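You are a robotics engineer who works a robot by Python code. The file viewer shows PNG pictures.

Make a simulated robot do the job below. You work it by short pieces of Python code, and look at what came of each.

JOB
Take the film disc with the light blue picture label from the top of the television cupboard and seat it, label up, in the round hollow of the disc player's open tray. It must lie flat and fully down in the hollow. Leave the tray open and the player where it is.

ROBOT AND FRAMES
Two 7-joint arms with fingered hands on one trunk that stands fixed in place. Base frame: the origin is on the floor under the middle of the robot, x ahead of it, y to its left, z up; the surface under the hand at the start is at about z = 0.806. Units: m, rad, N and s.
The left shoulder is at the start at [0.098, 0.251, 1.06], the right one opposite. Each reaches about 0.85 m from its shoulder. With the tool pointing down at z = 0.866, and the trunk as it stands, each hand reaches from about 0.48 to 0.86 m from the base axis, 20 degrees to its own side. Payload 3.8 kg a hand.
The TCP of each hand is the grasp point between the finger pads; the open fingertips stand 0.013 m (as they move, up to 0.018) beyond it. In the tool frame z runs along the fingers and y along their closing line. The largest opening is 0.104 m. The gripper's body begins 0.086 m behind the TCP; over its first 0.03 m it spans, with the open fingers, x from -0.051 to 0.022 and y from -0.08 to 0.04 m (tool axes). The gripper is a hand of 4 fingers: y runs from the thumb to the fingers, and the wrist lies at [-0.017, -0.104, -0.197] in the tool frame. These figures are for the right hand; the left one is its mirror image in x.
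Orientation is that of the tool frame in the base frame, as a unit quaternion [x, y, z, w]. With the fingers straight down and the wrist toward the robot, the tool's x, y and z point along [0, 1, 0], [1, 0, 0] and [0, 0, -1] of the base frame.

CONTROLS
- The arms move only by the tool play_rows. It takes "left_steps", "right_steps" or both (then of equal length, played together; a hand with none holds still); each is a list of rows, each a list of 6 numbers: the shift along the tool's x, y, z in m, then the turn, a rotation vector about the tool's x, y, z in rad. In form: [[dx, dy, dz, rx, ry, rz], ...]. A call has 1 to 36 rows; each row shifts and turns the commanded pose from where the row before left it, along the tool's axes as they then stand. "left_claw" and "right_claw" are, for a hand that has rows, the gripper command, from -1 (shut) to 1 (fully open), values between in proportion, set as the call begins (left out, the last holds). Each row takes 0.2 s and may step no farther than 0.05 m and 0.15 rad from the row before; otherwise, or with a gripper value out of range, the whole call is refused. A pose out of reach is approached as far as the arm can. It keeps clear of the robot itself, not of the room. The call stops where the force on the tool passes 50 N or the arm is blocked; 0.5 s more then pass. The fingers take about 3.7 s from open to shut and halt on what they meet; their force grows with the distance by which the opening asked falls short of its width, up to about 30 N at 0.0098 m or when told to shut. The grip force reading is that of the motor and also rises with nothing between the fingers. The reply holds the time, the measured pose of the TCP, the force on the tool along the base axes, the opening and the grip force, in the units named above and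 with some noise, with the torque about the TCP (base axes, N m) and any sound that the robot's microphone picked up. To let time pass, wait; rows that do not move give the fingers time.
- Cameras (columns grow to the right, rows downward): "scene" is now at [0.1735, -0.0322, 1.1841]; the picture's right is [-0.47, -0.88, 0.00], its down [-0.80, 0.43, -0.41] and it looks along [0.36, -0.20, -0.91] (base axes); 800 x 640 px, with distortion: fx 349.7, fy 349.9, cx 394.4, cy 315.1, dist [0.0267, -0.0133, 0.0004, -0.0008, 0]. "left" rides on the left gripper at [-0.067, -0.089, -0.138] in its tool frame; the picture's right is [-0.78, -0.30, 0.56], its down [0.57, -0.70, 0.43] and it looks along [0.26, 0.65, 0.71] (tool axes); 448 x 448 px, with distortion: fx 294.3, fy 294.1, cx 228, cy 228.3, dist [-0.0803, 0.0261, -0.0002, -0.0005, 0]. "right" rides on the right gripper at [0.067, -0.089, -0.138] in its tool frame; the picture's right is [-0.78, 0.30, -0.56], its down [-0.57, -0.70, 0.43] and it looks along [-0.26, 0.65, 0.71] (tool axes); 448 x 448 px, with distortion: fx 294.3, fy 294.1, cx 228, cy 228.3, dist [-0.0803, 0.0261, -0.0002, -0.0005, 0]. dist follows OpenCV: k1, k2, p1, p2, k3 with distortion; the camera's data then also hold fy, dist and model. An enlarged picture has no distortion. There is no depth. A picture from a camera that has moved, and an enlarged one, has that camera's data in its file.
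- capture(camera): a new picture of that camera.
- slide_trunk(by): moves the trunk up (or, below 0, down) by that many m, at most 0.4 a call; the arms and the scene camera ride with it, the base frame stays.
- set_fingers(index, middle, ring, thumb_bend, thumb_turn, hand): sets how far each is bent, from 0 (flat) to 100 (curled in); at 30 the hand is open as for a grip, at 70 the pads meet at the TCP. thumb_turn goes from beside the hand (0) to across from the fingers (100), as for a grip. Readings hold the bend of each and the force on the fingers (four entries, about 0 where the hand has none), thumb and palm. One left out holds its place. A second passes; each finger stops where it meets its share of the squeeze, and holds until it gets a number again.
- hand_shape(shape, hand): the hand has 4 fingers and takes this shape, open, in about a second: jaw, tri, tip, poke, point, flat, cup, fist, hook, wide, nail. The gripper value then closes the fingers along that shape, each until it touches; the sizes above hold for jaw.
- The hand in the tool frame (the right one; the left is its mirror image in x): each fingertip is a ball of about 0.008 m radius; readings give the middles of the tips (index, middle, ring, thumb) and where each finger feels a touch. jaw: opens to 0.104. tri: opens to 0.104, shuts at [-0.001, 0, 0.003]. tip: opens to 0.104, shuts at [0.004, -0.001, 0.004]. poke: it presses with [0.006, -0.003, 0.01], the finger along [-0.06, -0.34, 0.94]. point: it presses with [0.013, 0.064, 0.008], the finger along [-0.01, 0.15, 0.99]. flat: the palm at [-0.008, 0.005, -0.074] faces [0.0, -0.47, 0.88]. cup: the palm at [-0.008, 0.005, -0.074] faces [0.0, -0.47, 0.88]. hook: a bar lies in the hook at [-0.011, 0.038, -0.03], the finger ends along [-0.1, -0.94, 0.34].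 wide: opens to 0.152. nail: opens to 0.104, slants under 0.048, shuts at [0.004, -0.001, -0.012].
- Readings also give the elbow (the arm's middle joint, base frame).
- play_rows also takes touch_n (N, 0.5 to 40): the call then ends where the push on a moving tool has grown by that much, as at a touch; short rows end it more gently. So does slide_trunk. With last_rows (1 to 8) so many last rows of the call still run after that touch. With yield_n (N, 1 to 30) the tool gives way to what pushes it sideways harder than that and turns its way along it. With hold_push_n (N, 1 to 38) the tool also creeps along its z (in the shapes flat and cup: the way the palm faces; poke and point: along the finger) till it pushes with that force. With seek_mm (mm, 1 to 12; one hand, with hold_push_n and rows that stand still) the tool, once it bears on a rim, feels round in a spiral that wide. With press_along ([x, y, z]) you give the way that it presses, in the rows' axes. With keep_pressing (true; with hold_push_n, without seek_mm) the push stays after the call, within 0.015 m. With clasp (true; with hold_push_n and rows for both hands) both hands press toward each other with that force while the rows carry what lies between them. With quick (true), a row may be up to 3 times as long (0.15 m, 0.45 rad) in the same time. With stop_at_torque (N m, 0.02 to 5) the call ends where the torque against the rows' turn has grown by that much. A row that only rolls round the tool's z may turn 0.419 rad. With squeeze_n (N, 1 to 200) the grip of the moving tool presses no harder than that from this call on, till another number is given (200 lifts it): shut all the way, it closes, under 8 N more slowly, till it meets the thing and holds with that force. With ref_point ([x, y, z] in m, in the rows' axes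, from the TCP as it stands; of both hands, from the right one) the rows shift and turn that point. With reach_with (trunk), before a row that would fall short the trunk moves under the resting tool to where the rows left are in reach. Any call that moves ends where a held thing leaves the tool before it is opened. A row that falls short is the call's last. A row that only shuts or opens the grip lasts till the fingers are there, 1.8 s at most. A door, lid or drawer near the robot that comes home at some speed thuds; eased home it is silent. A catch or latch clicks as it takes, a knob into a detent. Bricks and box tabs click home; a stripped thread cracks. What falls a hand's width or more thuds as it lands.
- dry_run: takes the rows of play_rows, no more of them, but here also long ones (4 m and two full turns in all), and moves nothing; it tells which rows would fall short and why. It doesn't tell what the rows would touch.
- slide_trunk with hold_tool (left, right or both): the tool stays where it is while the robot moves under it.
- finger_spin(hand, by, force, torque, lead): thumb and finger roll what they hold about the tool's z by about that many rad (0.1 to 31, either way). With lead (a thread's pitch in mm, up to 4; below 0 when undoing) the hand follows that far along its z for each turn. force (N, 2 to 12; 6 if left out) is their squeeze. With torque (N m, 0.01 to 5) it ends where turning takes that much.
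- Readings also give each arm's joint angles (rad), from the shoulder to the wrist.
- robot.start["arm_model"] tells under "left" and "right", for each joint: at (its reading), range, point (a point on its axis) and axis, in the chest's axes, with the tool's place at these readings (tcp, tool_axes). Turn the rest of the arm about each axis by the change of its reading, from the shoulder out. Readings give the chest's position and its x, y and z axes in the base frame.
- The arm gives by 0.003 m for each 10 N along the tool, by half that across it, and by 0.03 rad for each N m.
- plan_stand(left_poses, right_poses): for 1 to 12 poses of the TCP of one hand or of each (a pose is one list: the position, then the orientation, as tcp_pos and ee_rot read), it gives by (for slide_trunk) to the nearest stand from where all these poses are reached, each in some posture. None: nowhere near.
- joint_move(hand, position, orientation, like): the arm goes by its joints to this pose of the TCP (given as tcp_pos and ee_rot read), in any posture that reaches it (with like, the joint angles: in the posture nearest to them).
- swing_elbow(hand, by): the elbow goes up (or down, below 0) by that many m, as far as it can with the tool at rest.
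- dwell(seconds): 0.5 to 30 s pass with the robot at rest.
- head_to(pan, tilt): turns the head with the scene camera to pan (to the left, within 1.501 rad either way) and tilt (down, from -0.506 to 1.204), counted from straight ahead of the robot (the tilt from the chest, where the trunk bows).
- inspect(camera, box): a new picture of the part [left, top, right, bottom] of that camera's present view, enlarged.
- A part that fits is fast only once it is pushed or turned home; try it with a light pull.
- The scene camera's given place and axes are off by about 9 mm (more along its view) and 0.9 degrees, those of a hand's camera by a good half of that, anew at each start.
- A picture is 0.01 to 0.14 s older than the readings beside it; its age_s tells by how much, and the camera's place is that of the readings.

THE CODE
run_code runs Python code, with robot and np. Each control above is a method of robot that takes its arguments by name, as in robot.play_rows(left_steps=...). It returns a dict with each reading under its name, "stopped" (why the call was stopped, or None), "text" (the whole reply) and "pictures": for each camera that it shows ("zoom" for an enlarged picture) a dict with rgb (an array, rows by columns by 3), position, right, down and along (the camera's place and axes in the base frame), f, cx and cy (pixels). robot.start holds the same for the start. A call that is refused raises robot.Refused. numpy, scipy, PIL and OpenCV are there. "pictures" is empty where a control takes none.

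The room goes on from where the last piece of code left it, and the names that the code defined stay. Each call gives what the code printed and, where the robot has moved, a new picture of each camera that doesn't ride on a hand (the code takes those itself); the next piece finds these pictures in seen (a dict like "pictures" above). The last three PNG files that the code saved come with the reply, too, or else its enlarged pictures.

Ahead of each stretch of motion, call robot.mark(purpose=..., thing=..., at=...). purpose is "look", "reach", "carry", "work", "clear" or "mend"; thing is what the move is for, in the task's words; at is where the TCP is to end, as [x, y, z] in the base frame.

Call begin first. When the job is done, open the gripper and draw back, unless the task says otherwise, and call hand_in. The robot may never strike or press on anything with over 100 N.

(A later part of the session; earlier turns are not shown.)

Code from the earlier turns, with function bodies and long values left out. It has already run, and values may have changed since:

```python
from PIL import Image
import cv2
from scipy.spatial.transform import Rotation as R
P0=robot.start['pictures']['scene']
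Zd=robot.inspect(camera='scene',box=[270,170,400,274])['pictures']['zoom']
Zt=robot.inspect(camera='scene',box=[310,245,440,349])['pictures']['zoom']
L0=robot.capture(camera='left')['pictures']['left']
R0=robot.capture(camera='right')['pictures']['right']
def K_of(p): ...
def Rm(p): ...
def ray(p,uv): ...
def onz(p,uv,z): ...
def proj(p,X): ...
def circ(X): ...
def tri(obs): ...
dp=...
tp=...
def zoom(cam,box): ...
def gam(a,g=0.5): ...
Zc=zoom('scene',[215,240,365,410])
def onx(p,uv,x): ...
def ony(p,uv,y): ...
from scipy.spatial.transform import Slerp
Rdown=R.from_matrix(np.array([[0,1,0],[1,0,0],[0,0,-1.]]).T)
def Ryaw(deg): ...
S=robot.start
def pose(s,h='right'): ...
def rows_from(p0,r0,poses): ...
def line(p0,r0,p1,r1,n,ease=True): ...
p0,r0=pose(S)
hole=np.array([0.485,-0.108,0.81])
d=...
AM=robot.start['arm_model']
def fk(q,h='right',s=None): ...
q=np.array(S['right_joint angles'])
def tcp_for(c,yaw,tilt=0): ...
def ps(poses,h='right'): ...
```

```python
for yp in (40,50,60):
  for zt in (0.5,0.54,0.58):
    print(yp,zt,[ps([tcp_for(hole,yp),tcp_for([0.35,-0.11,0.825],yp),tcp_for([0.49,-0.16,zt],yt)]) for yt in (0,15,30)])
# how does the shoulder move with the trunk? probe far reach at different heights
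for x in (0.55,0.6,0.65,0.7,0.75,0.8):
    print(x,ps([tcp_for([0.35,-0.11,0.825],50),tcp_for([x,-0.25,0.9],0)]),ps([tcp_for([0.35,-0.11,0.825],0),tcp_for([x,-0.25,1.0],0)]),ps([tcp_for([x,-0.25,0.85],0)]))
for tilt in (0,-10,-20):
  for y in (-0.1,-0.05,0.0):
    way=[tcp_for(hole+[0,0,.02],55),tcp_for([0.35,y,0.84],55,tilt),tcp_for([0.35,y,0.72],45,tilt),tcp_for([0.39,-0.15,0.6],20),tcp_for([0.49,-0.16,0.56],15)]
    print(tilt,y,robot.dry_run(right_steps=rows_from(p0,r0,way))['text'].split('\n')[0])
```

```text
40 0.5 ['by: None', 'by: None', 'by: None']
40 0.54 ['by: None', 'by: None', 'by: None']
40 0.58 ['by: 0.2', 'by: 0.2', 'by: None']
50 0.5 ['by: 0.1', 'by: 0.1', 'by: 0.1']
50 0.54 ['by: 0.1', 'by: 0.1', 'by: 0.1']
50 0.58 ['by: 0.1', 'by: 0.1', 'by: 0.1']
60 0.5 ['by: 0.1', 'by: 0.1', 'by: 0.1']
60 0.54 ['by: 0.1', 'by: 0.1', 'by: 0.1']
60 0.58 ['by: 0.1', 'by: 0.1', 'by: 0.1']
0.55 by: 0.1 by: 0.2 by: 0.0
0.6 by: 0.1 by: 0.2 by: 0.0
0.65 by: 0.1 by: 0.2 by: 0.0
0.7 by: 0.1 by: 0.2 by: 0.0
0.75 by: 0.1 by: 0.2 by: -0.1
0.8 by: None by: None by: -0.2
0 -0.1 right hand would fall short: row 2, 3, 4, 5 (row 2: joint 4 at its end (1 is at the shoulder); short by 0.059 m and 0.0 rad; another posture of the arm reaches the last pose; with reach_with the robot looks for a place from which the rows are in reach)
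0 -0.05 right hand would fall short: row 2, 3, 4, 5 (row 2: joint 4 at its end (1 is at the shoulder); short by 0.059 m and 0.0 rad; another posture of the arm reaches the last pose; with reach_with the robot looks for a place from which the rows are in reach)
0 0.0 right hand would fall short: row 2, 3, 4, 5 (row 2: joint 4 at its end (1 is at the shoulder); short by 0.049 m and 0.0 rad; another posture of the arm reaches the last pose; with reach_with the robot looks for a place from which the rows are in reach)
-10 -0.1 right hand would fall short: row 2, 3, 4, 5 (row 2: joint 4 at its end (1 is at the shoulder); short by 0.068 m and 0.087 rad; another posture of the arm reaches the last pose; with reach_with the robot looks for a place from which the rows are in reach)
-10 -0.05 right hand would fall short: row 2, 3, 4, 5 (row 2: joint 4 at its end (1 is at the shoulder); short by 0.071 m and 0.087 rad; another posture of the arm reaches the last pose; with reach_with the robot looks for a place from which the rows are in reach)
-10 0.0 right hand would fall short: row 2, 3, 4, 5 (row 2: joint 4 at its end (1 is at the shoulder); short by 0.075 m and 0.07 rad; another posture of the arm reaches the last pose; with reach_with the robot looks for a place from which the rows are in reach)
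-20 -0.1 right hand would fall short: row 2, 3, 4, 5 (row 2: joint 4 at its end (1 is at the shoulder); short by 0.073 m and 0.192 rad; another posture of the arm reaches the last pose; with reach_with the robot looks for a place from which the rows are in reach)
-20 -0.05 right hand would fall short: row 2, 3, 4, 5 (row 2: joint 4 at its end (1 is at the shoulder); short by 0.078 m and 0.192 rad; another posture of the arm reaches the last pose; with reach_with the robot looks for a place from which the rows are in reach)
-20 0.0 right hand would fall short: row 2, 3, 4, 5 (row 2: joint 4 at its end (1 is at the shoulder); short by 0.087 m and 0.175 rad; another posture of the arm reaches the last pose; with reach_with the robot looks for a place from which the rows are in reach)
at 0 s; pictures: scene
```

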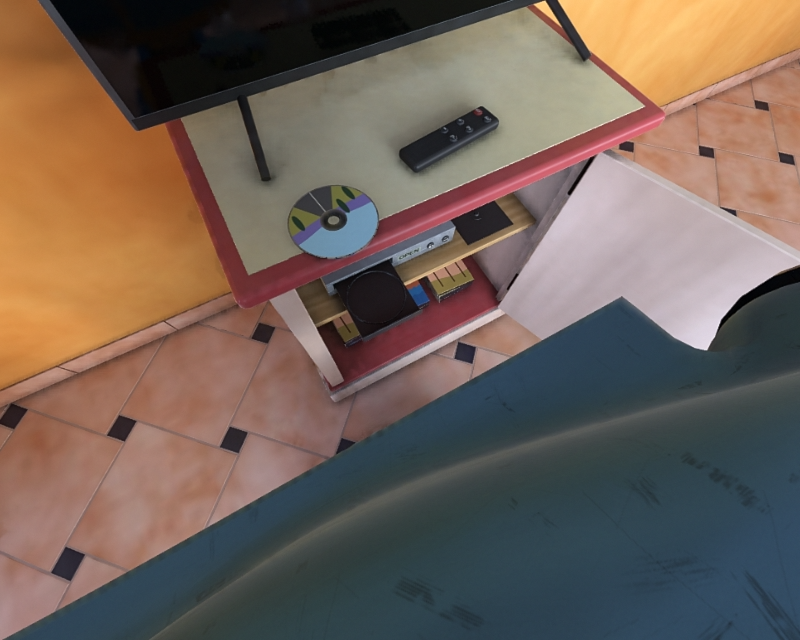

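```python
def show(s,h='right'):
    print('t',s['time'],'stopped',s['stopped'])
    for k in s:
        if k.startswith(h) or k.startswith('chest p') or k.startswith('trunk'): print(' ',k,s[k])
robot.mark(purpose='reach',thing='film disc with the light blue picture label',at=[0.468,-0.136,0.81])
S=robot.slide_trunk(by=0.11,hold_tool='right');print(S['text'])
P1=robot.capture(camera='scene')['pictures']['scene']
print({k:v for k,v in P1.items() if k!='rgb'})
def zoom_at(cam,X,w,base=None):
    base=base or robot.capture(camera=cam)['pictures'][cam]
    u,v=proj(base,X)[0];H,W=base['rgb'].shape[:2];h=w*H/W
    l=min(max(u-w/2,0),W-w);t=min(max(v-h/2,0),H-h)
    return zoom(cam,[l,t,l+w,t+h])
Zd1=zoom_at('scene',hole,130,P1);Zt1=zoom_at('scene',[0.49,-0.16,0.54],130,P1)
Image.fromarray(np.hstack([Zd1['rgb'],gam(Zt1['rgb'],.5)])).save('a.png')
Rj=robot.capture(camera='right')['pictures']['right'];Sj=S
Rjz=zoom('right',[110,170,370,430])
S=robot.hand_shape(shape='nail',hand='right');show(S)
Rnz=zoom('right',[110,170,370,430])
Image.fromarray(np.hstack([gam(Rjz['rgb'],.7),gam(Rnz['rgb'],.7)])).resize((1792,896),Image.LANCZOS).save('b.png')
```

```text
time: 2.4
left_tcp_pos: [0.5983, 0.1107, 1.1477]
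left_ee_rot: [0.707, 0.707, 0.0, -0.001]
left_ft_force: [0.0, 0.4, 0.2]
left_torque: [0.02, 0.01, 0.02]
left_finger_gap: 0.1037
left_grip_force: 0.0
left_shape: jaw
left_bend: [30.0, 30.0, 30.0, 30.0, 98.0]
left_finger forces: [0.0, 0.0, 0.0, 0.1, 0.1, 0.1]
left_fingertips: [[-0.0116, 0.059, 0.0032], [0.0109, 0.0595, 0.0036], [0.0348, 0.0604, -0.0005], [-0.0003, -0.0599, 0.001]]
left_joint angles: [1.473, 0.215, -0.656, 1.587, 0.625, -2.018, 0.728]
left_elbow: [0.3803, 0.3005, 1.1306]
right_tcp_pos: [0.4893, -0.3444, 1.0304]
right_ee_rot: [0.707, 0.707, -0.001, -0.002]
right_ft_force: [0.3, 0.0, 0.1]
right_torque: [0.02, 0.02, -0.01]
right_finger_gap: 0.1038
right_grip_force: 0.1
right_shape: jaw
right_bend: [30.0, 30.0, 30.0, 30.0, 98.0]
right_finger forces: [0.0, 0.1, 0.0, 0.0, 0.0, 0.0]
right_fingertips: [[0.0117, 0.0589, 0.0032], [-0.0113, 0.06, 0.0039], [-0.0338, 0.06, -0.0006], [0.0004, -0.0604, 0.0014]]
right_joint angles: [1.012, 1.203, -0.585, 2.171, -2.039, 1.531, -2.377]
right_elbow: [0.1776, -0.5482, 1.1107]
trunk travel left (down, up): [-0.324, 0.432]
chest position: [0.0462, -0.0005, 1.1731]
chest axes: [[0.9935, 0.0001, -0.1142], [0.0, 1.0, 0.001], [0.1142, -0.001, 0.9935]]
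head pan, tilt: [-0.494, 1.141]
{'position': array([ 0.126 , -0.0323,  1.2966]), 'right': array([-0.474 , -0.8805,  0.0009]), 'down': array([-0.8022,  0.4315, -0.4127]), 'along': array([ 0.363 , -0.1964, -0.9109]), 'f': 349.7, 'cx': 394.4, 'cy': 315.1, 'fy': 349.9, 'dist': array([ 0.0267, -0.0133,  0.0004, -0.0008,  0.    ]), 'model': 'radial', 'age_s': 0.017}
t 3.3 stopped None
  right_tcp_pos [0.4895, -0.343, 1.0323]
  right_ee_rot [0.707, 0.707, 0.0, -0.002]
  right_ft_force [-0.9, 0.4, -1.1]
  right_torque [0.02, 0.02, -0.02]
  right_finger_gap 0.0983
  right_grip_force 0.0
  right_shape nail
  right_bend [32.0, 92.0, 92.0, 30.0, 98.0]
  right_finger forces [0.0, 0.1, 0.0, 0.0, 0.1, 0.0]
  right_fingertips [[0.0119, 0.0576, 0.0029], [-0.0111, -0.0037, -0.0433], [-0.0295, -0.0064, -0.0484], [0.0004, -0.0604, 0.0014]]
  right_joint angles [1.014, 1.203, -0.583, 2.171, -2.037, 1.532, -2.377]
  right_elbow [0.1834, -0.5487, 1.1091]
  trunk travel left (down, up) [-0.324, 0.432]
  chest position [0.046, -0.0006, 1.1732]
at 3 s; pictures: scene, a.png, b.png
```

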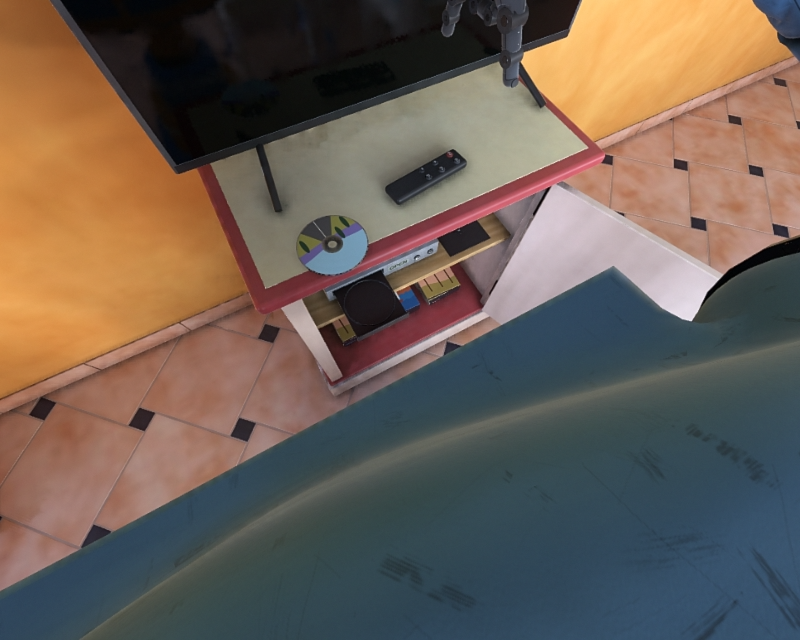

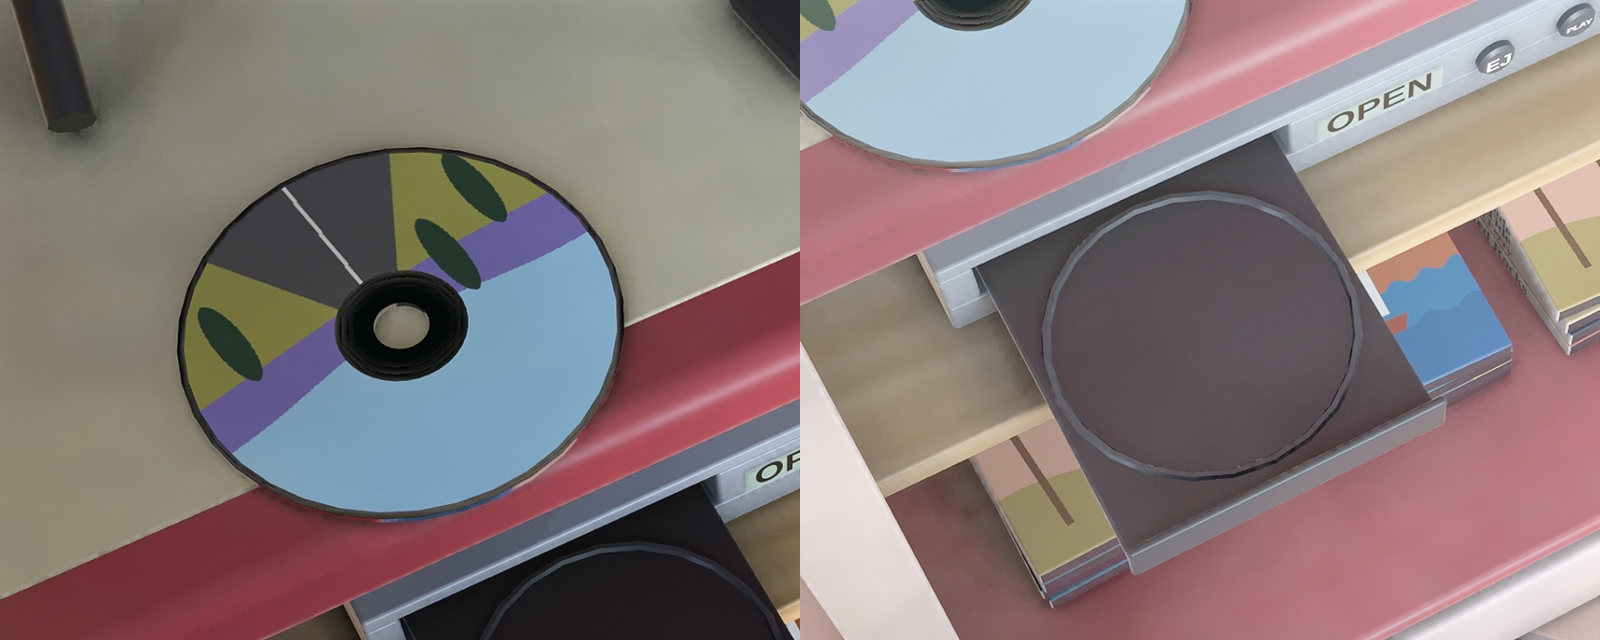

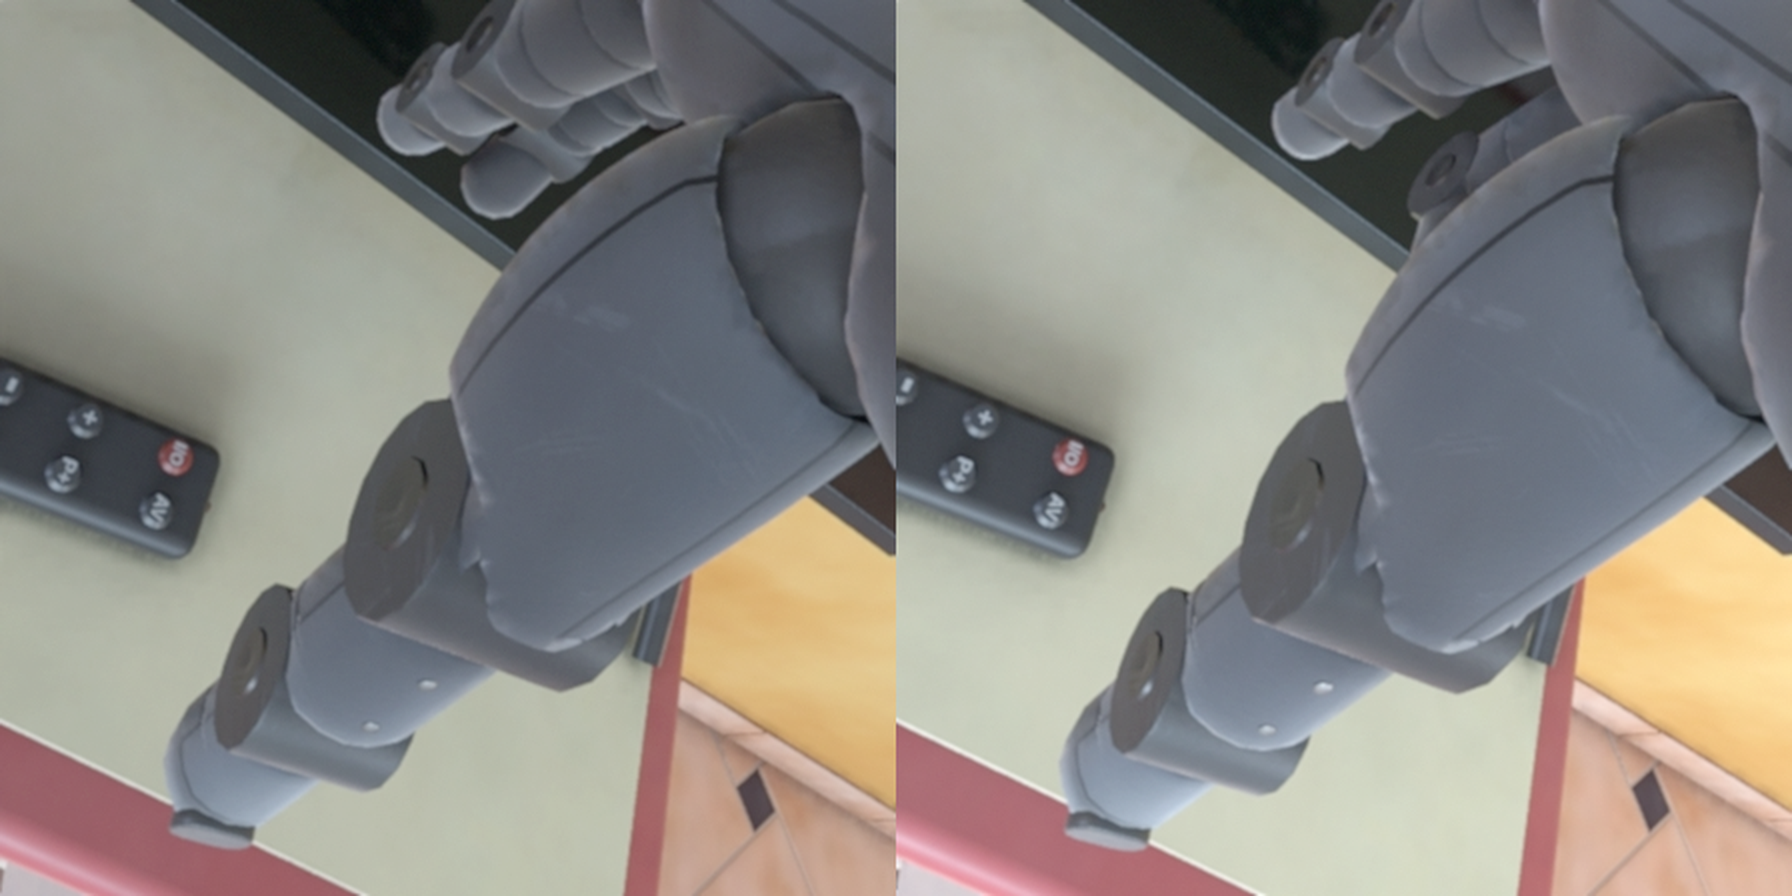

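```python
def ortho(p,z,cx,cy,half,res=0.0002):
    n=int(2*half/res);g=(np.arange(n)+.5)*res-half
    Y,X=np.meshgrid(cy-g,cx-g)   # up = +x, left = +y
    uv=proj(p,np.c_[X.ravel(),Y.ravel(),np.full(n*n,z)]).astype(np.float32)
    return cv2.remap(p['rgb'],uv[:,0].reshape(n,n),uv[:,1].reshape(n,n),cv2.INTER_LINEAR)
def align(pa,pb,z,c,half,rad):
    a=cv2.cvtColor(gam(ortho(pa,z,c[0],c[1],half,0.0004)),cv2.COLOR_RGB2GRAY).astype(np.float32)
    b=cv2.cvtColor(gam(ortho(pb,z,c[0],c[1],half,0.0004)),cv2.COLOR_RGB2GRAY).astype(np.float32)
    f=lambda i:cv2.GaussianBlur(i,(0,0),1.5)-cv2.GaussianBlur(i,(0,0),6)
    n=a.shape[0];m=np.zeros((n,n),np.uint8);cv2.circle(m,(n//2,n//2),int(rad/0.0004),255,-1)
    W=np.eye(2,3,dtype=np.float32)
    cc,W=cv2.findTransformECC(f(a),f(b),W,cv2.MOTION_AFFINE,(3,200,1e-6),m,3)
    return round(cc,3),W[0,0],W[1,1],(W@[n/2,n/2,1]-n/2)*0.0004
for z in (0.8,0.81,0.82):
    c,r,e=circ(onz(Zd,dp,z));print(z,c,r,align(Zd,Zd1,z,c,0.07,0.057))
tp1=[(1043-800,332),(1070-800,251),(1135-800,204),(1205-800,191),(1290-800,209),(1345-800,260),(1364-800,320),(1343-800,398),(1280-800,456),(1195-800,477),(1113-800,459),(1058-800,403)]
for z in (0.5,0.53,0.56):
    c,r,e=circ(onz(Zt,tp,z));print(z,c,r,circ(onz(Zt1,tp1,z))[:2],align(Zt,Zt1,z,c,0.08,0.068))
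    print('  bezel',onz(Zt,[(646/2,1142/2),(1380/2,783/2)],z)[:,:2].ravel(),onz(Zt1,[(1125-800,548),(1443-800,397)],z)[:,:2].ravel())
def tips(s,h='right'):
    p,r=pose(s,h);return p+r.apply(np.array(s[h+'_fingertips']))
P1=seen['scene'];print(proj(P1,tips(S)))
Zf1=zoom('scene',[425,0,545,96]);Sf1=S
im=gam(Zf1['rgb'],.6).copy()
for uv in proj(Zf1,tips(S)): cv2.circle(im,tuple(int(v) for v in uv),3,(255,0,0),-1)
Image.fromarray(im).resize((1600,1280),Image.LANCZOS).save('a.png')
```

```text
0.8 [ 0.4921 -0.1095] 0.06245449900662708 (0.995, np.float32(0.99117154), np.float32(0.9893494), array([-0.0004, -0.0002]))
0.81 [ 0.4839 -0.1075] 0.06082850319807045 (0.995, np.float32(0.997514), np.float32(0.99637336), array([ 0.0001, -0.0011]))
0.82 [ 0.4756 -0.1055] 0.059202507389515914 (0.994, np.float32(1.0041811), np.float32(1.004991), array([ 0.0005, -0.002 ]))
0.5 [ 0.5051 -0.1659] 0.06688619288482912 (array([ 0.5071, -0.1663]), np.float64(0.06660775924603313)) (0.972, np.float32(0.9952843), np.float32(0.9965225), array([-0.0003, -0.0014]))
  bezel [ 0.4313 -0.0968  0.4306 -0.24  ] [ 0.4351 -0.0962  0.4329 -0.2388]
0.53 [ 0.4905 -0.1601] 0.06395301676065897 (array([ 0.4927, -0.1613]), np.float64(0.06409930735376344)) (0.967, np.float32(1.0023316), np.float32(1.0028844), array([ 0.0006, -0.0016]))
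  bezel [ 0.42   -0.094   0.4193 -0.2309] [ 0.4234 -0.0938  0.4213 -0.231 ]
Traceback (most recent call last):
  File "code10", line 19, in <module>
    c,r,e=circ(onz(Zt,tp,z));print(z,c,r,circ(onz(Zt1,tp1,z))[:2],align(Zt,Zt1,z,c,0.08,0.068))
                                                                  ~~~~~^^^^^^^^^^^^^^^^^^^^^^^
  File "code10", line 13, in align
    cc,W=cv2.findTransformECC(f(a),f(b),W,cv2.MOTION_AFFINE,(3,200,1e-6),m,3)
         ~~~~~~~~~~~~~~~~~~~~^^^^^^^^^^^^^^^^^^^^^^^^^^^^^^^^^^^^^^^^^^^^^^^^
cv2.error: OpenCV(4.12.0) /io/opencv/modules/video/src/ecc.cpp:589: error: (-7:Iterations do not converge) The algorithm stopped before its convergence. The correlation is going to be minimized. Images may be uncorrelated or non-overlapped in function 'findTransformECC'
at 3 s; pictures: none, as the robot has not moved
```

```python
def tips(s,h='right'):
    p,r=pose(s,h);return p+r.apply(np.array(s[h+'_fingertips']))
P1=robot.capture(camera='scene')['pictures']['scene'];print(proj(P1,tips(S)))
Zf1=zoom('scene',[425,0,545,96]);Sf1=S
im=gam(Zf1['rgb'],.6).copy()
for uv in proj(Zf1,tips(S)): cv2.circle(im,tuple(int(v) for v in uv),3,(255,0,0),-1)
Image.fromarray(im).resize((1600,1280),Image.LANCZOS).save('a.png')
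c=robot.capture(camera='right');print(c.keys(),c['text'])
```

```text
[[443.2716  38.3064]
 [494.9197  13.9775]
 [511.1588   5.3296]
 [504.7036  86.4827]]
dict_keys(['stopped', 'text', 'taken', 'pictures']) taken
at 3 s; pictures: a.png
```

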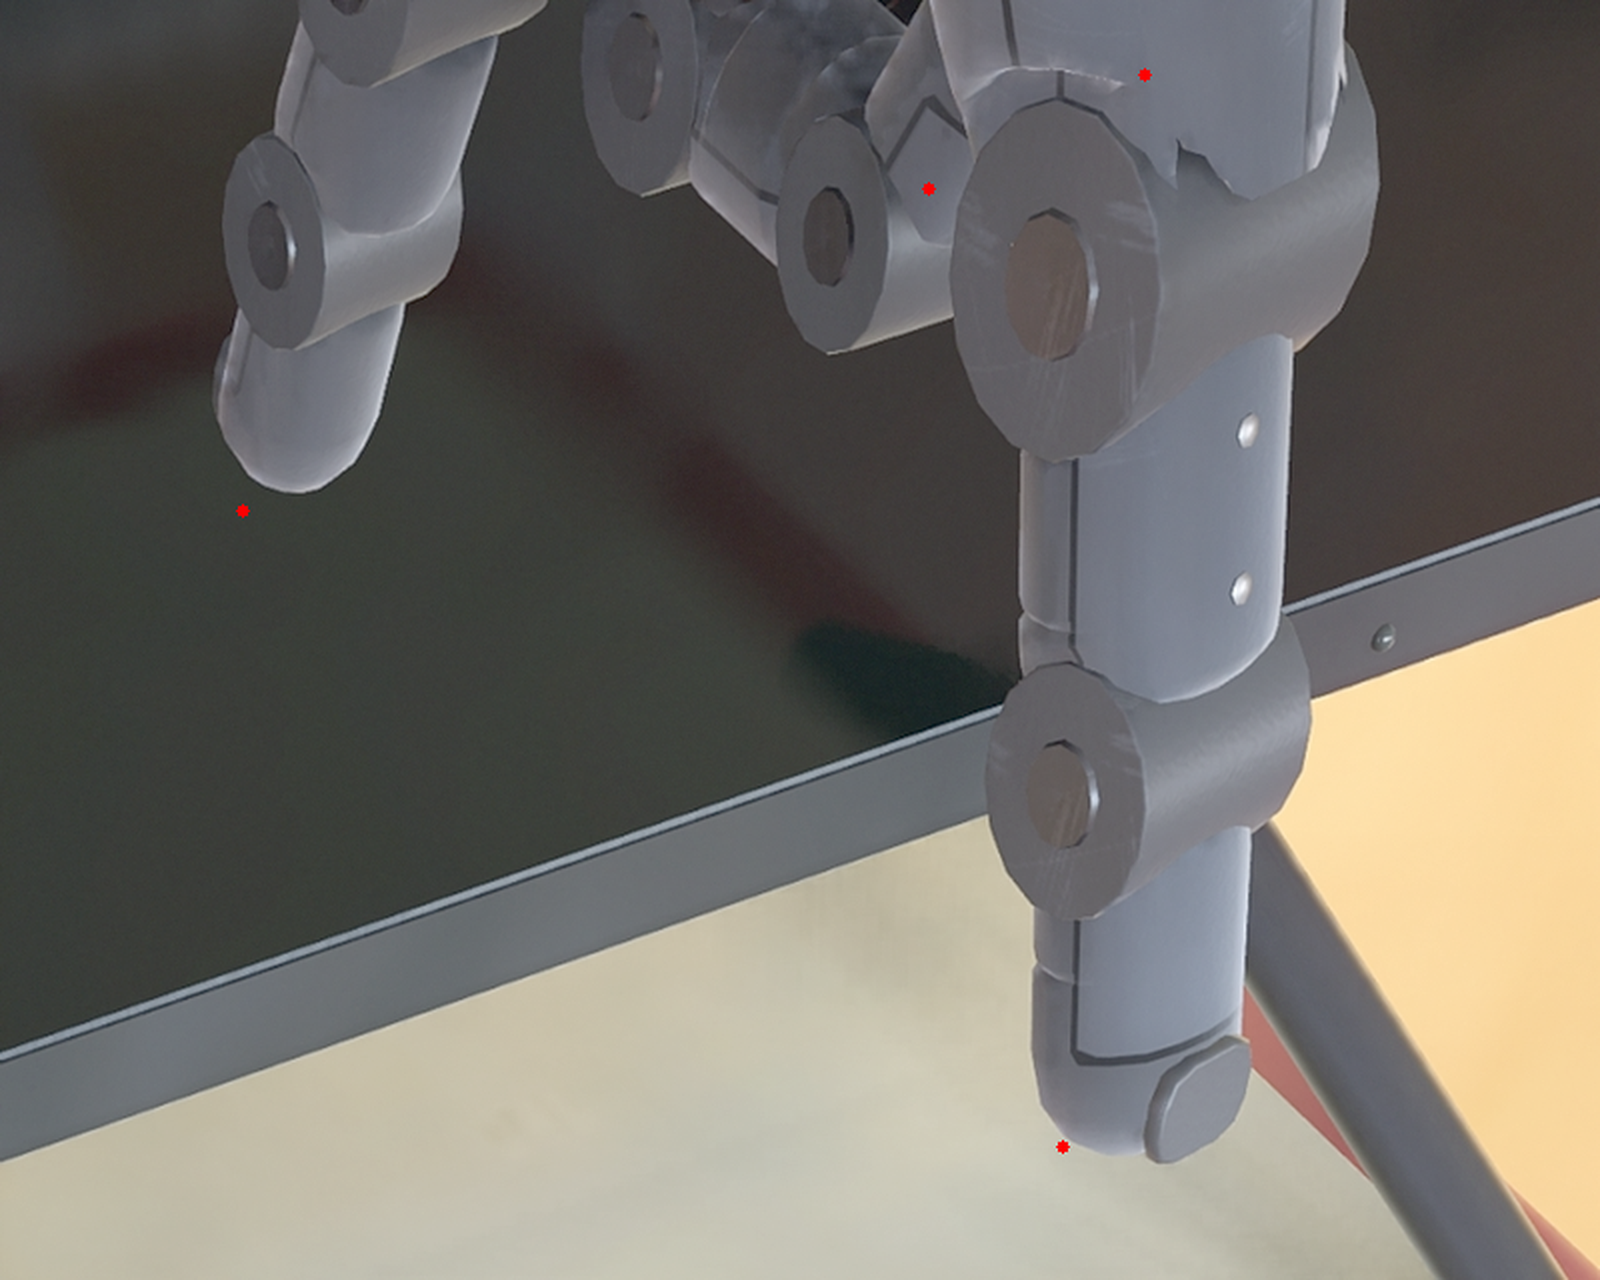

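```python
CAL=[(Zf1,(300/2,408/2),tips(Sf1)[0]),(Zf1,(1138/2,1050/2),tips(Sf1)[3])]
p0,r0=pose(S)
YAW=55
r1=Ryaw(YAW);p1=np.array([0.478,-0.108,0.85])-r1.apply([0.008,0.030,0.0])
poses=line(p0,r0,p1,r1,12)
rows=rows_from(p0,r0,poses)
print(np.linalg.norm(np.array(rows)[:,:3],axis=1).max(),np.linalg.norm(np.array(rows)[:,3:],axis=1).max())
way=poses+[(p1-[0,0,.04],r1),(p1-[0,0,.02],r1),tcp_for([0.34,-0.11,0.83],55),tcp_for([0.33,-0.12,0.72],45),tcp_for([0.36,-0.15,0.57],20),tcp_for([0.49,-0.16,0.54],15),tcp_for([0.49,-0.16,0.51],15)]
print(robot.dry_run(right_steps=rows_from(p0,r0,way))['text'])
```

```text
0.028574677629473896 0.09943810225019735
right hand would fall short: row 17, 18, 19 (row 17: joint 5, 7 at its end (1 is at the shoulder); short by 0.109 m and 0.297 rad; another posture of the arm reaches the last pose; with reach_with the robot looks for a place from which the rows are in reach)
right fingertips at the last pose, as now bent (base frame): [[0.512, -0.147, 0.507], [0.459, -0.185, 0.554], [0.46, -0.204, 0.558], [0.401, -0.189, 0.509]]
at 3 s; pictures: scene
```

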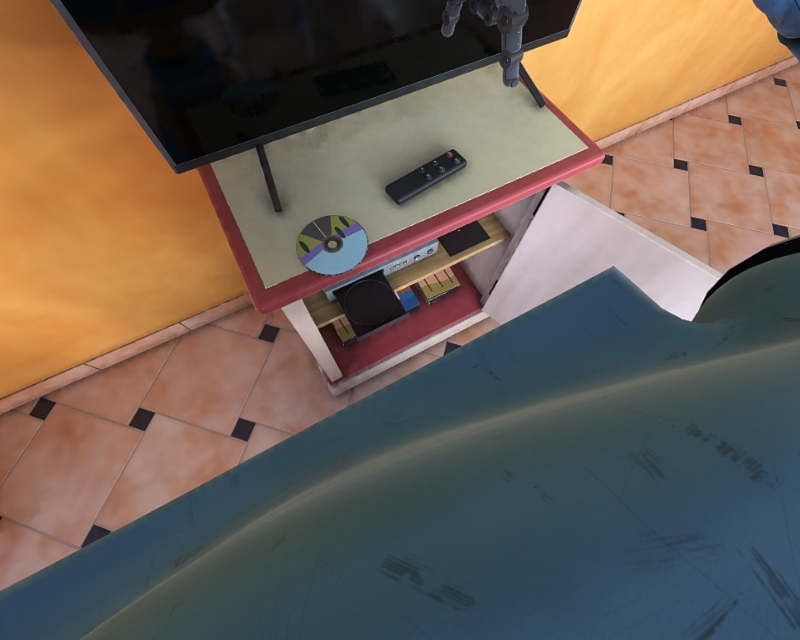

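```python
from scipy.optimize import least_squares
def ik(p,r,q0,h='right',s=None,w=0.003):
    lo,hi=np.array(AM[h]['range']).T;q0=np.clip(q0,lo+1e-3,hi-1e-3)
    def f(q):
        a,b,_=fk(q,h,s);return np.r_[a-p,0.3*(R.from_matrix(b)*r.inv()).as_rotvec(),w*(q-q0)]
    o=least_squares(f,q0,bounds=(lo,hi));return o.x,np.linalg.norm(o.fun[:6])
q=np.array(S['right_joint angles'])
for p,r in way:
    q,e=ik(p,r,q);print(q.round(2),round(e,4),fk(q)[2][3].round(3))
for Y0,y1,y2,y3 in ((55,50,20,5),(55,45,10,0),(50,45,15,10),(45,45,15,0),(40,40,10,0),(50,50,25,0)):
    rr=Ryaw(Y0);pp=np.array([0.478,-0.108,0.85])-rr.apply([0.008,0.030,0.0])
    w=[(pp,rr),(pp-[0,0,.04],rr),(pp-[0,0,.02],rr),tcp_for([0.34,-0.11,0.83],y1),tcp_for([0.335,-0.12,0.72],y2),tcp_for([0.36,-0.15,0.57],y3),tcp_for([0.49,-0.16,0.54],10),tcp_for([0.49,-0.16,0.51],10)]
    print(Y0,y1,y2,y3,robot.dry_run(right_steps=rows_from(p0,r0,w))['text'].split('\n')[0])
```

```text
[ 1.    1.18 -0.6   2.16 -2.04  1.5  -2.41] 0.0 [ 0.183 -0.542  1.104]
[ 0.97  1.17 -0.61  2.18 -2.05  1.46 -2.45] 0.0 [ 0.185 -0.54   1.098]
[ 0.95  1.15 -0.64  2.19 -2.06  1.42 -2.49] 0.0 [ 0.187 -0.537  1.09 ]
[ 0.92  1.12 -0.66  2.2  -2.08  1.37 -2.54] 0.0 [ 0.191 -0.532  1.08 ]
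[ 0.9   1.08 -0.69  2.19 -2.09  1.33 -2.61] 0.0 [ 0.196 -0.526  1.069]
[ 0.88  1.04 -0.73  2.19 -2.1   1.29 -2.68] 0.0 [ 0.202 -0.518  1.057]
[ 0.86  0.99 -0.77  2.17 -2.11  1.25 -2.76] 0.0 [ 0.209 -0.509  1.045]
[ 0.85  0.95 -0.81  2.14 -2.12  1.21 -2.84] 0.0 [ 0.215 -0.5    1.034]
[ 0.84  0.9  -0.85  2.11 -2.12  1.18 -2.92] 0.0 [ 0.222 -0.489  1.023]
[ 0.84  0.86 -0.88  2.07 -2.12  1.16 -3.  ] 0.0 [ 0.227 -0.479  1.014]
[ 0.97  0.88 -1.09  2.04 -2.08  1.04 -3.  ] 0.0001 [ 0.242 -0.482  1.035]
[ 1.09  0.88 -1.26  2.02 -2.05  0.95 -3.  ] 0.0001 [ 0.255 -0.481  1.053]
[ 1.08  0.87 -1.35  1.95 -2.1   0.84 -3.  ] 0.0 [ 0.255 -0.478  1.046]
[ 1.11  0.88 -1.34  1.99 -2.07  0.88 -2.99] 0.0 [ 0.256 -0.48   1.054]
[ 0.89  1.07 -1.35  2.47 -2.46  0.97 -2.65] 0.0001 [ 0.191 -0.52   1.048]
[ 0.38  0.96 -1.15  2.27 -2.86  0.88 -2.59] 0.0002 [ 0.127 -0.499  0.975]
[-0.15  0.44 -0.47  1.72 -2.86  0.64 -3.  ] 0.0342 [ 0.01  -0.377  0.878]
[ 0.21  0.29 -0.51  1.26 -2.86  0.59 -3.  ] 0.0184 [ 0.118 -0.328  0.862]
[ 0.25  0.25 -0.55  1.09 -2.86  0.47 -3.  ] 0.0163 [ 0.131 -0.316  0.862]
55 50 20 5 right hand would fall short: row 5, 6, 7, 8 (row 5: joint 5 at its end (1 is at the shoulder); short by 0.061 m and 0.297 rad; another posture of the arm reaches the last pose; with reach_with the robot looks for a place from which the rows are in reach)
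55 45 10 0 right hand would fall short: row 4, 5, 6, 7, 8 (row 4: joint 4 at its end (1 is at the shoulder); short by 0.005 m and 0.0 rad; another posture of the arm reaches the last pose; with reach_with the robot looks for a place from which the rows are in reach)
50 45 15 10 right hand would fall short: row 4, 5, 6, 7, 8 (row 4: joint 4 at its end (1 is at the shoulder); short by 0.004 m and 0.0 rad; another posture of the arm reaches the last pose; with reach_with the robot looks for a place from which the rows are in reach)
45 45 15 0 right hand would fall short: row 4, 5, 6, 7, 8 (row 4: joint 4 at its end (1 is at the shoulder); short by 0.004 m and 0.0 rad; another posture of the arm reaches the last pose; with reach_with the robot looks for a place from which the rows are in reach)
40 40 10 0 right hand would fall short: row 4, 5, 6, 7, 8 (row 4: joint 4 at its end (1 is at the shoulder); short by 0.012 m and 0.0 rad; another posture of the arm reaches the last pose; with reach_with the robot looks for a place from which the rows are in reach)
50 50 25 0 right hand would fall short: row 5, 6, 7, 8 (row 5: joint 5, 7 at its end (1 is at the shoulder); short by 0.047 m and 0.175 rad; another posture of the arm reaches the last pose; with reach_with the robot looks for a place from which the rows are in reach)
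at 3 s; pictures: scene
```

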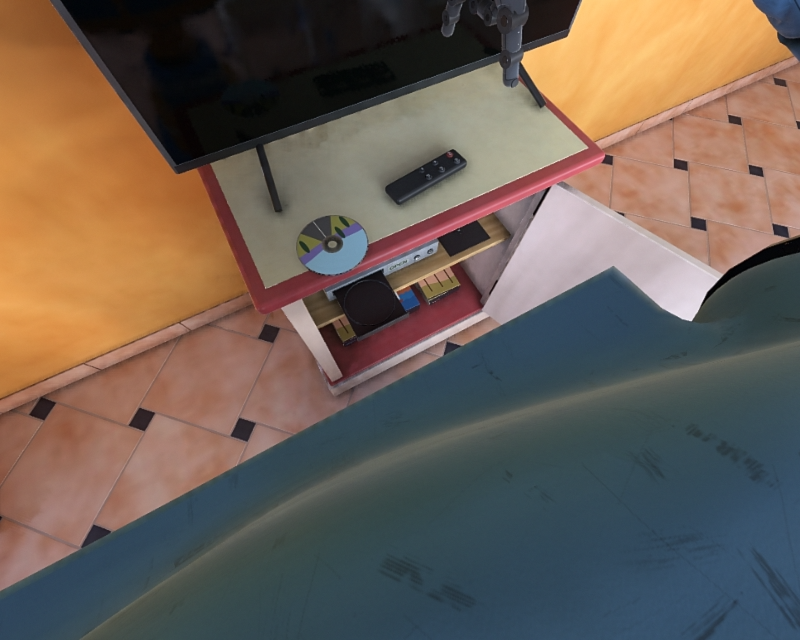

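```python
qs=np.array(S['right_joint angles'])
HP=np.array([[0.012,0.066,0.011],[0,-0.069,0.01],[0.012,0.06,-0.04],[-0.04,0.05,-0.05],[0.067,-0.089,-0.138],[0,0.04,-0.1]])
def simj(qa,qb):
    pa,pb=fk(qa)[0],fk(qb)[0]
    for t in np.linspace(0,1,11):
        p,T,pts=fk(qa+(qb-qa)*t);H=p+HP@T.T
        u=(pb-pa)/np.linalg.norm(pb-pa);a=np.clip((p-pa)@u,0,np.linalg.norm(pb-pa))
        print(round(t,1),p.round(3),'maxx %.3f minz %.3f dev %.3f'%(H[:,0].max(),H[:,2].min(),np.linalg.norm(p-pa-a*u)),pts[3].round(2))
p1=np.array([0.478,-0.108,0.875])-r1.apply([0.008,0.030,0.0])
for seed in ([0.84,0.86,-0.88,2.07,1.02,-1.16,0.1],[1.1,0.9,-1.3,2.0,1.1,-0.95,0.14],[1.4,0.95,-1.6,2.0,1.1,-0.7,0.3]):
    qb,e=ik(p1,r1,np.array(seed));print(qb,e);simj(qs,qb)
    q=qb
    for p,r in way[12:]:
        q,e=ik(p,r,q);print('   ',q.round(2),round(e,4),fk(q)[2][3].round(3))
```

```text
[ 0.8743  0.7938 -0.9032  2.0455  1.0716 -1.1815  0.0449] 6.86524416072206e-06
0.0 [ 0.485 -0.343  1.034] maxx 0.551 minz 1.024 dev 0.000 [ 0.18 -0.55  1.11]
0.1 [ 0.47  -0.233  1.042] maxx 0.534 minz 1.032 dev 0.074 [ 0.19 -0.54  1.1 ]
0.2 [ 0.449 -0.151  1.091] maxx 0.518 minz 1.066 dev 0.165 [ 0.2  -0.53  1.09]
0.3 [ 0.446 -0.111  1.162] maxx 0.511 minz 1.097 dev 0.245 [ 0.2  -0.53  1.08]
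0.4 [ 0.473 -0.111  1.222] maxx 0.521 minz 1.138 dev 0.291 [ 0.21 -0.52  1.07]
0.5 [ 0.527 -0.136  1.243] maxx 0.561 minz 1.140 dev 0.295 [ 0.22 -0.51  1.06]
0.6 [ 0.585 -0.165  1.211] maxx 0.607 minz 1.108 dev 0.268 [ 0.22 -0.5   1.05]
0.7 [ 0.621 -0.181  1.132] maxx 0.637 minz 1.045 dev 0.225 [ 0.23 -0.49  1.04]
0.8 [ 0.615 -0.177  1.03 ] maxx 0.633 minz 1.006 dev 0.170 [ 0.23 -0.48  1.03]
0.9 [ 0.56  -0.158  0.935] maxx 0.584 minz 0.912 dev 0.095 [ 0.24 -0.47  1.02]
1.0 [ 0.467 -0.137  0.875] maxx 0.529 minz 0.864 dev 0.000 [ 0.24 -0.46  1.01]
    [ 0.77  0.77 -0.96  1.95  0.98 -1.05 -0.02] 0.0 [ 0.226 -0.459  0.987]
    [ 0.8   0.78 -0.94  1.99  1.01 -1.09  0.  ] 0.0 [ 0.231 -0.461  0.994]
    [ 0.52  0.99 -0.94  2.47  0.72 -1.11  0.3 ] 0.0 [ 0.156 -0.506  0.998]
    [ 0.23  0.91 -0.98  2.27  0.32 -0.91  0.42] 0.0 [ 0.103 -0.49   0.959]
    [-0.02  0.58 -0.8   1.75 -0.13 -0.7   0.73] 0.0001 [ 0.045 -0.409  0.89 ]
    [ 0.31  0.42 -0.83  1.29  0.07 -0.59  0.64] 0.0 [ 0.142 -0.36   0.878]
    [ 0.33  0.35 -0.84  1.13  0.04 -0.48  0.64] 0.0 [ 0.149 -0.341  0.874]
[ 1.1549  0.8938 -1.2603  2.0456  1.1388 -0.9791  0.1598] 3.4451316612047277e-06
0.0 [ 0.485 -0.343  1.034] maxx 0.551 minz 1.024 dev 0.000 [ 0.18 -0.55  1.11]
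0.1 [ 0.466 -0.237  1.038] maxx 0.531 minz 1.025 dev 0.069 [ 0.19 -0.54  1.1 ]
0.2 [ 0.442 -0.155  1.079] maxx 0.512 minz 1.054 dev 0.155 [ 0.2  -0.54  1.1 ]
0.3 [ 0.436 -0.109  1.141] maxx 0.500 minz 1.077 dev 0.232 [ 0.2  -0.53  1.09]
0.4 [ 0.46  -0.098  1.197] maxx 0.502 minz 1.116 dev 0.279 [ 0.21 -0.52  1.09]
0.5 [ 0.51  -0.11   1.218] maxx 0.534 minz 1.119 dev 0.289 [ 0.22 -0.52  1.08]
0.6 [ 0.566 -0.129  1.192] maxx 0.580 minz 1.103 dev 0.269 [ 0.23 -0.51  1.08]
0.7 [ 0.602 -0.142  1.122] maxx 0.621 minz 1.043 dev 0.228 [ 0.24 -0.51  1.08]
0.8 [ 0.599 -0.146  1.028] maxx 0.607 minz 1.007 dev 0.170 [ 0.24 -0.5   1.07]
0.9 [ 0.551 -0.142  0.938] maxx 0.572 minz 0.913 dev 0.093 [ 0.25 -0.49  1.07]
1.0 [ 0.467 -0.137  0.875] maxx 0.529 minz 0.864 dev 0.000 [ 0.26 -0.48  1.07]
    [ 1.05  0.86 -1.31  1.95  1.03 -0.86  0.12] 0.0 [ 0.252 -0.477  1.041]
    [ 1.08  0.87 -1.3   1.99  1.06 -0.9   0.14] 0.0 [ 0.254 -0.479  1.049]
    [ 0.85  1.07 -1.31  2.47  0.69 -0.98  0.47] 0.0001 [ 0.188 -0.519  1.044]
    [ 0.53  0.99 -1.33  2.27  0.24 -0.85  0.68] 0.0001 [ 0.149 -0.504  0.991]
    [ 0.22  0.71 -1.16  1.75 -0.22 -0.74  1.1 ] 0.0001 [ 0.102 -0.44   0.912]
    [ 0.49  0.52 -1.18  1.29  0.02 -0.58  1.  ] 0.0001 [ 0.181 -0.385  0.903]
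    [ 0.48  0.44 -1.17  1.13 -0.04 -0.48  1.02] 0.0 [ 0.182 -0.364  0.893]
[ 1.4463  0.918  -1.6157  2.0456  1.1799 -0.801   0.2596] 8.78212788540405e-06
0.0 [ 0.485 -0.343  1.034] maxx 0.551 minz 1.024 dev 0.000 [ 0.18 -0.55  1.11]
0.1 [ 0.463 -0.237  1.034] maxx 0.529 minz 1.020 dev 0.066 [ 0.19 -0.54  1.11]
0.2 [ 0.435 -0.155  1.069] maxx 0.506 minz 1.044 dev 0.149 [ 0.2  -0.54  1.11]
0.3 [ 0.425 -0.104  1.125] maxx 0.488 minz 1.062 dev 0.224 [ 0.21 -0.53  1.1 ]
0.4 [ 0.445 -0.084  1.175] maxx 0.489 minz 1.097 dev 0.272 [ 0.22 -0.52  1.1 ]
0.5 [ 0.49  -0.084  1.195] maxx 0.514 minz 1.102 dev 0.286 [ 0.23 -0.52  1.11]
0.6 [ 0.542 -0.094  1.173] maxx 0.568 minz 1.096 dev 0.270 [ 0.24 -0.51  1.11]
0.7 [ 0.579 -0.105  1.11 ] maxx 0.609 minz 1.040 dev 0.230 [ 0.25 -0.51  1.11]
0.8 [ 0.58  -0.115  1.024] maxx 0.595 minz 1.006 dev 0.169 [ 0.26 -0.5   1.11]
0.9 [ 0.54  -0.125  0.938] maxx 0.560 minz 0.913 dev 0.091 [ 0.27 -0.49  1.12]
1.0 [ 0.467 -0.137  0.875] maxx 0.529 minz 0.864 dev 0.000 [ 0.27 -0.49  1.12]
    [ 1.32  0.88 -1.66  1.95  1.05 -0.69  0.26] 0.0 [ 0.274 -0.48   1.089]
    [ 1.36  0.89 -1.65  1.99  1.09 -0.73  0.26] 0.0 [ 0.274 -0.483  1.098]
    [ 1.15  1.08 -1.63  2.47  0.63 -0.88  0.62] 0.0001 [ 0.213 -0.521  1.08 ]
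    [ 0.79  1.   -1.63  2.27  0.16 -0.82  0.88] 0.0001 [ 0.185 -0.507  1.017]
    [ 0.45  0.75 -1.47  1.75 -0.27 -0.79  1.37] 0.0001 [ 0.149 -0.449  0.932]
    [ 0.66  0.55 -1.47  1.3  -0.03 -0.58  1.29] 0.0 [ 0.214 -0.394  0.925]
    [ 0.62  0.48 -1.45  1.13 -0.09 -0.49  1.33] 0.0 [ 0.211 -0.372  0.912]
at 3 s; pictures: none, as the robot has not moved
```

```python
from scipy.optimize import minimize
lo,hi=np.array(AM['right']['range']).T
p1=np.array([0.478,-0.108,0.885])-r1.apply([0.008,0.030,0.0])
qb,e=ik(p1,r1,np.array([1.25,0.92,-1.4,2.0,1.1,-0.9,0.2]));print(qb)
def pathcost(qm):
    L=0;pen=0;prev=None
    for qa,qc in ((qs,qm),(qm,qb)):
        for t in np.linspace(0,1,9):
            p,T,pts=fk(qa+(qc-qa)*t);H=p+HP@T.T
            pen+=max(0,H[:,0].max()-0.6)**2+max(0,0.872-H[:,2].min())**2
            if prev is not None: L+=np.linalg.norm(p-prev[0])+0.08*np.linalg.norm(T-prev[1])/1.414+0.3*np.linalg.norm(pts[3]-prev[2])
            prev=(p,T,pts[3])
    return L+300*pen
best=None
for g in ([1.2,1.1,-1.2,2.0,-1.5,0.3,-2.3],[1.2,1.1,-1.2,2.0,-0.5,0.0,-1.3],[1.2,1.1,-1.2,2.0,0.5,-0.3,-0.3]):
    o=minimize(pathcost,g,method='SLSQP',bounds=list(zip(lo+.1,hi-.1)),options={'maxiter':60})
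    print(o.fun,o.x)
    if best is None or o.fun<best.fun: best=o
qm=best.x;simj(qs,qm);simj(qm,qb)
```

```text
[ 1.2795  0.9138 -1.3819  2.0559  1.1755 -0.9302  0.1994]
1.0075072236427691 [ 1.1396  1.2528 -1.5022  2.1657 -1.1554 -0.0239  0.7754]
1.0075076180641103 [ 1.1423  1.2529 -1.5044  2.1649 -1.1598 -0.0234  0.7722]
1.0141204940883732 [ 1.191   1.2421 -1.5389  1.9733 -0.0143  0.4712  0.7878]
0.0 [ 0.485 -0.343  1.034] maxx 0.551 minz 1.024 dev 0.000 [ 0.18 -0.55  1.11]
0.1 [ 0.487 -0.293  1.021] maxx 0.554 minz 1.009 dev 0.013 [ 0.18 -0.55  1.11]
0.2 [ 0.486 -0.247  1.014] maxx 0.551 minz 0.996 dev 0.030 [ 0.18 -0.55  1.11]
0.3 [ 0.484 -0.21   1.013] maxx 0.545 minz 0.984 dev 0.048 [ 0.18 -0.55  1.11]
0.4 [ 0.484 -0.182  1.015] maxx 0.537 minz 0.972 dev 0.063 [ 0.18 -0.55  1.11]
0.5 [ 0.487 -0.165  1.016] maxx 0.527 minz 0.960 dev 0.072 [ 0.18 -0.55  1.11]
0.6 [ 0.493 -0.156  1.014] maxx 0.517 minz 0.951 dev 0.073 [ 0.18 -0.55  1.11]
0.7 [ 0.5   -0.156  1.006] maxx 0.514 minz 0.939 dev 0.065 [ 0.18 -0.55  1.11]
0.8 [ 0.506 -0.161  0.991] maxx 0.535 minz 0.932 dev 0.050 [ 0.18 -0.55  1.11]
0.9 [ 0.509 -0.17   0.97 ] maxx 0.544 minz 0.927 dev 0.027 [ 0.17 -0.55  1.11]
1.0 [ 0.508 -0.181  0.945] maxx 0.538 minz 0.922 dev 0.000 [ 0.17 -0.55  1.11]
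0.0 [ 0.508 -0.181  0.945] maxx 0.538 minz 0.922 dev 0.000 [ 0.17 -0.55  1.11]
0.1 [ 0.526 -0.178  0.96 ] maxx 0.550 minz 0.927 dev 0.024 [ 0.18 -0.54  1.1 ]
0.2 [ 0.543 -0.179  0.969] maxx 0.559 minz 0.933 dev 0.042 [ 0.19 -0.54  1.1 ]
0.3 [ 0.558 -0.182  0.969] maxx 0.565 minz 0.940 dev 0.055 [ 0.2  -0.53  1.1 ]
0.4 [ 0.568 -0.185  0.963] maxx 0.582 minz 0.936 dev 0.063 [ 0.21 -0.53  1.1 ]
0.5 [ 0.572 -0.186  0.951] maxx 0.593 minz 0.920 dev 0.064 [ 0.22 -0.52  1.09]
0.6 [ 0.568 -0.184  0.934] maxx 0.595 minz 0.904 dev 0.061 [ 0.23 -0.52  1.09]
0.7 [ 0.555 -0.177  0.916] maxx 0.587 minz 0.888 dev 0.056 [ 0.24 -0.51  1.09]
0.8 [ 0.534 -0.167  0.9  ] maxx 0.572 minz 0.877 dev 0.047 [ 0.25 -0.5   1.09]
0.9 [ 0.504 -0.153  0.889] maxx 0.555 minz 0.872 dev 0.028 [ 0.26 -0.5   1.09]
1.0 [ 0.467 -0.137  0.885] maxx 0.529 minz 0.874 dev 0.000 [ 0.27 -0.49  1.09]
at 3 s; pictures: none, as the robot has not moved
```

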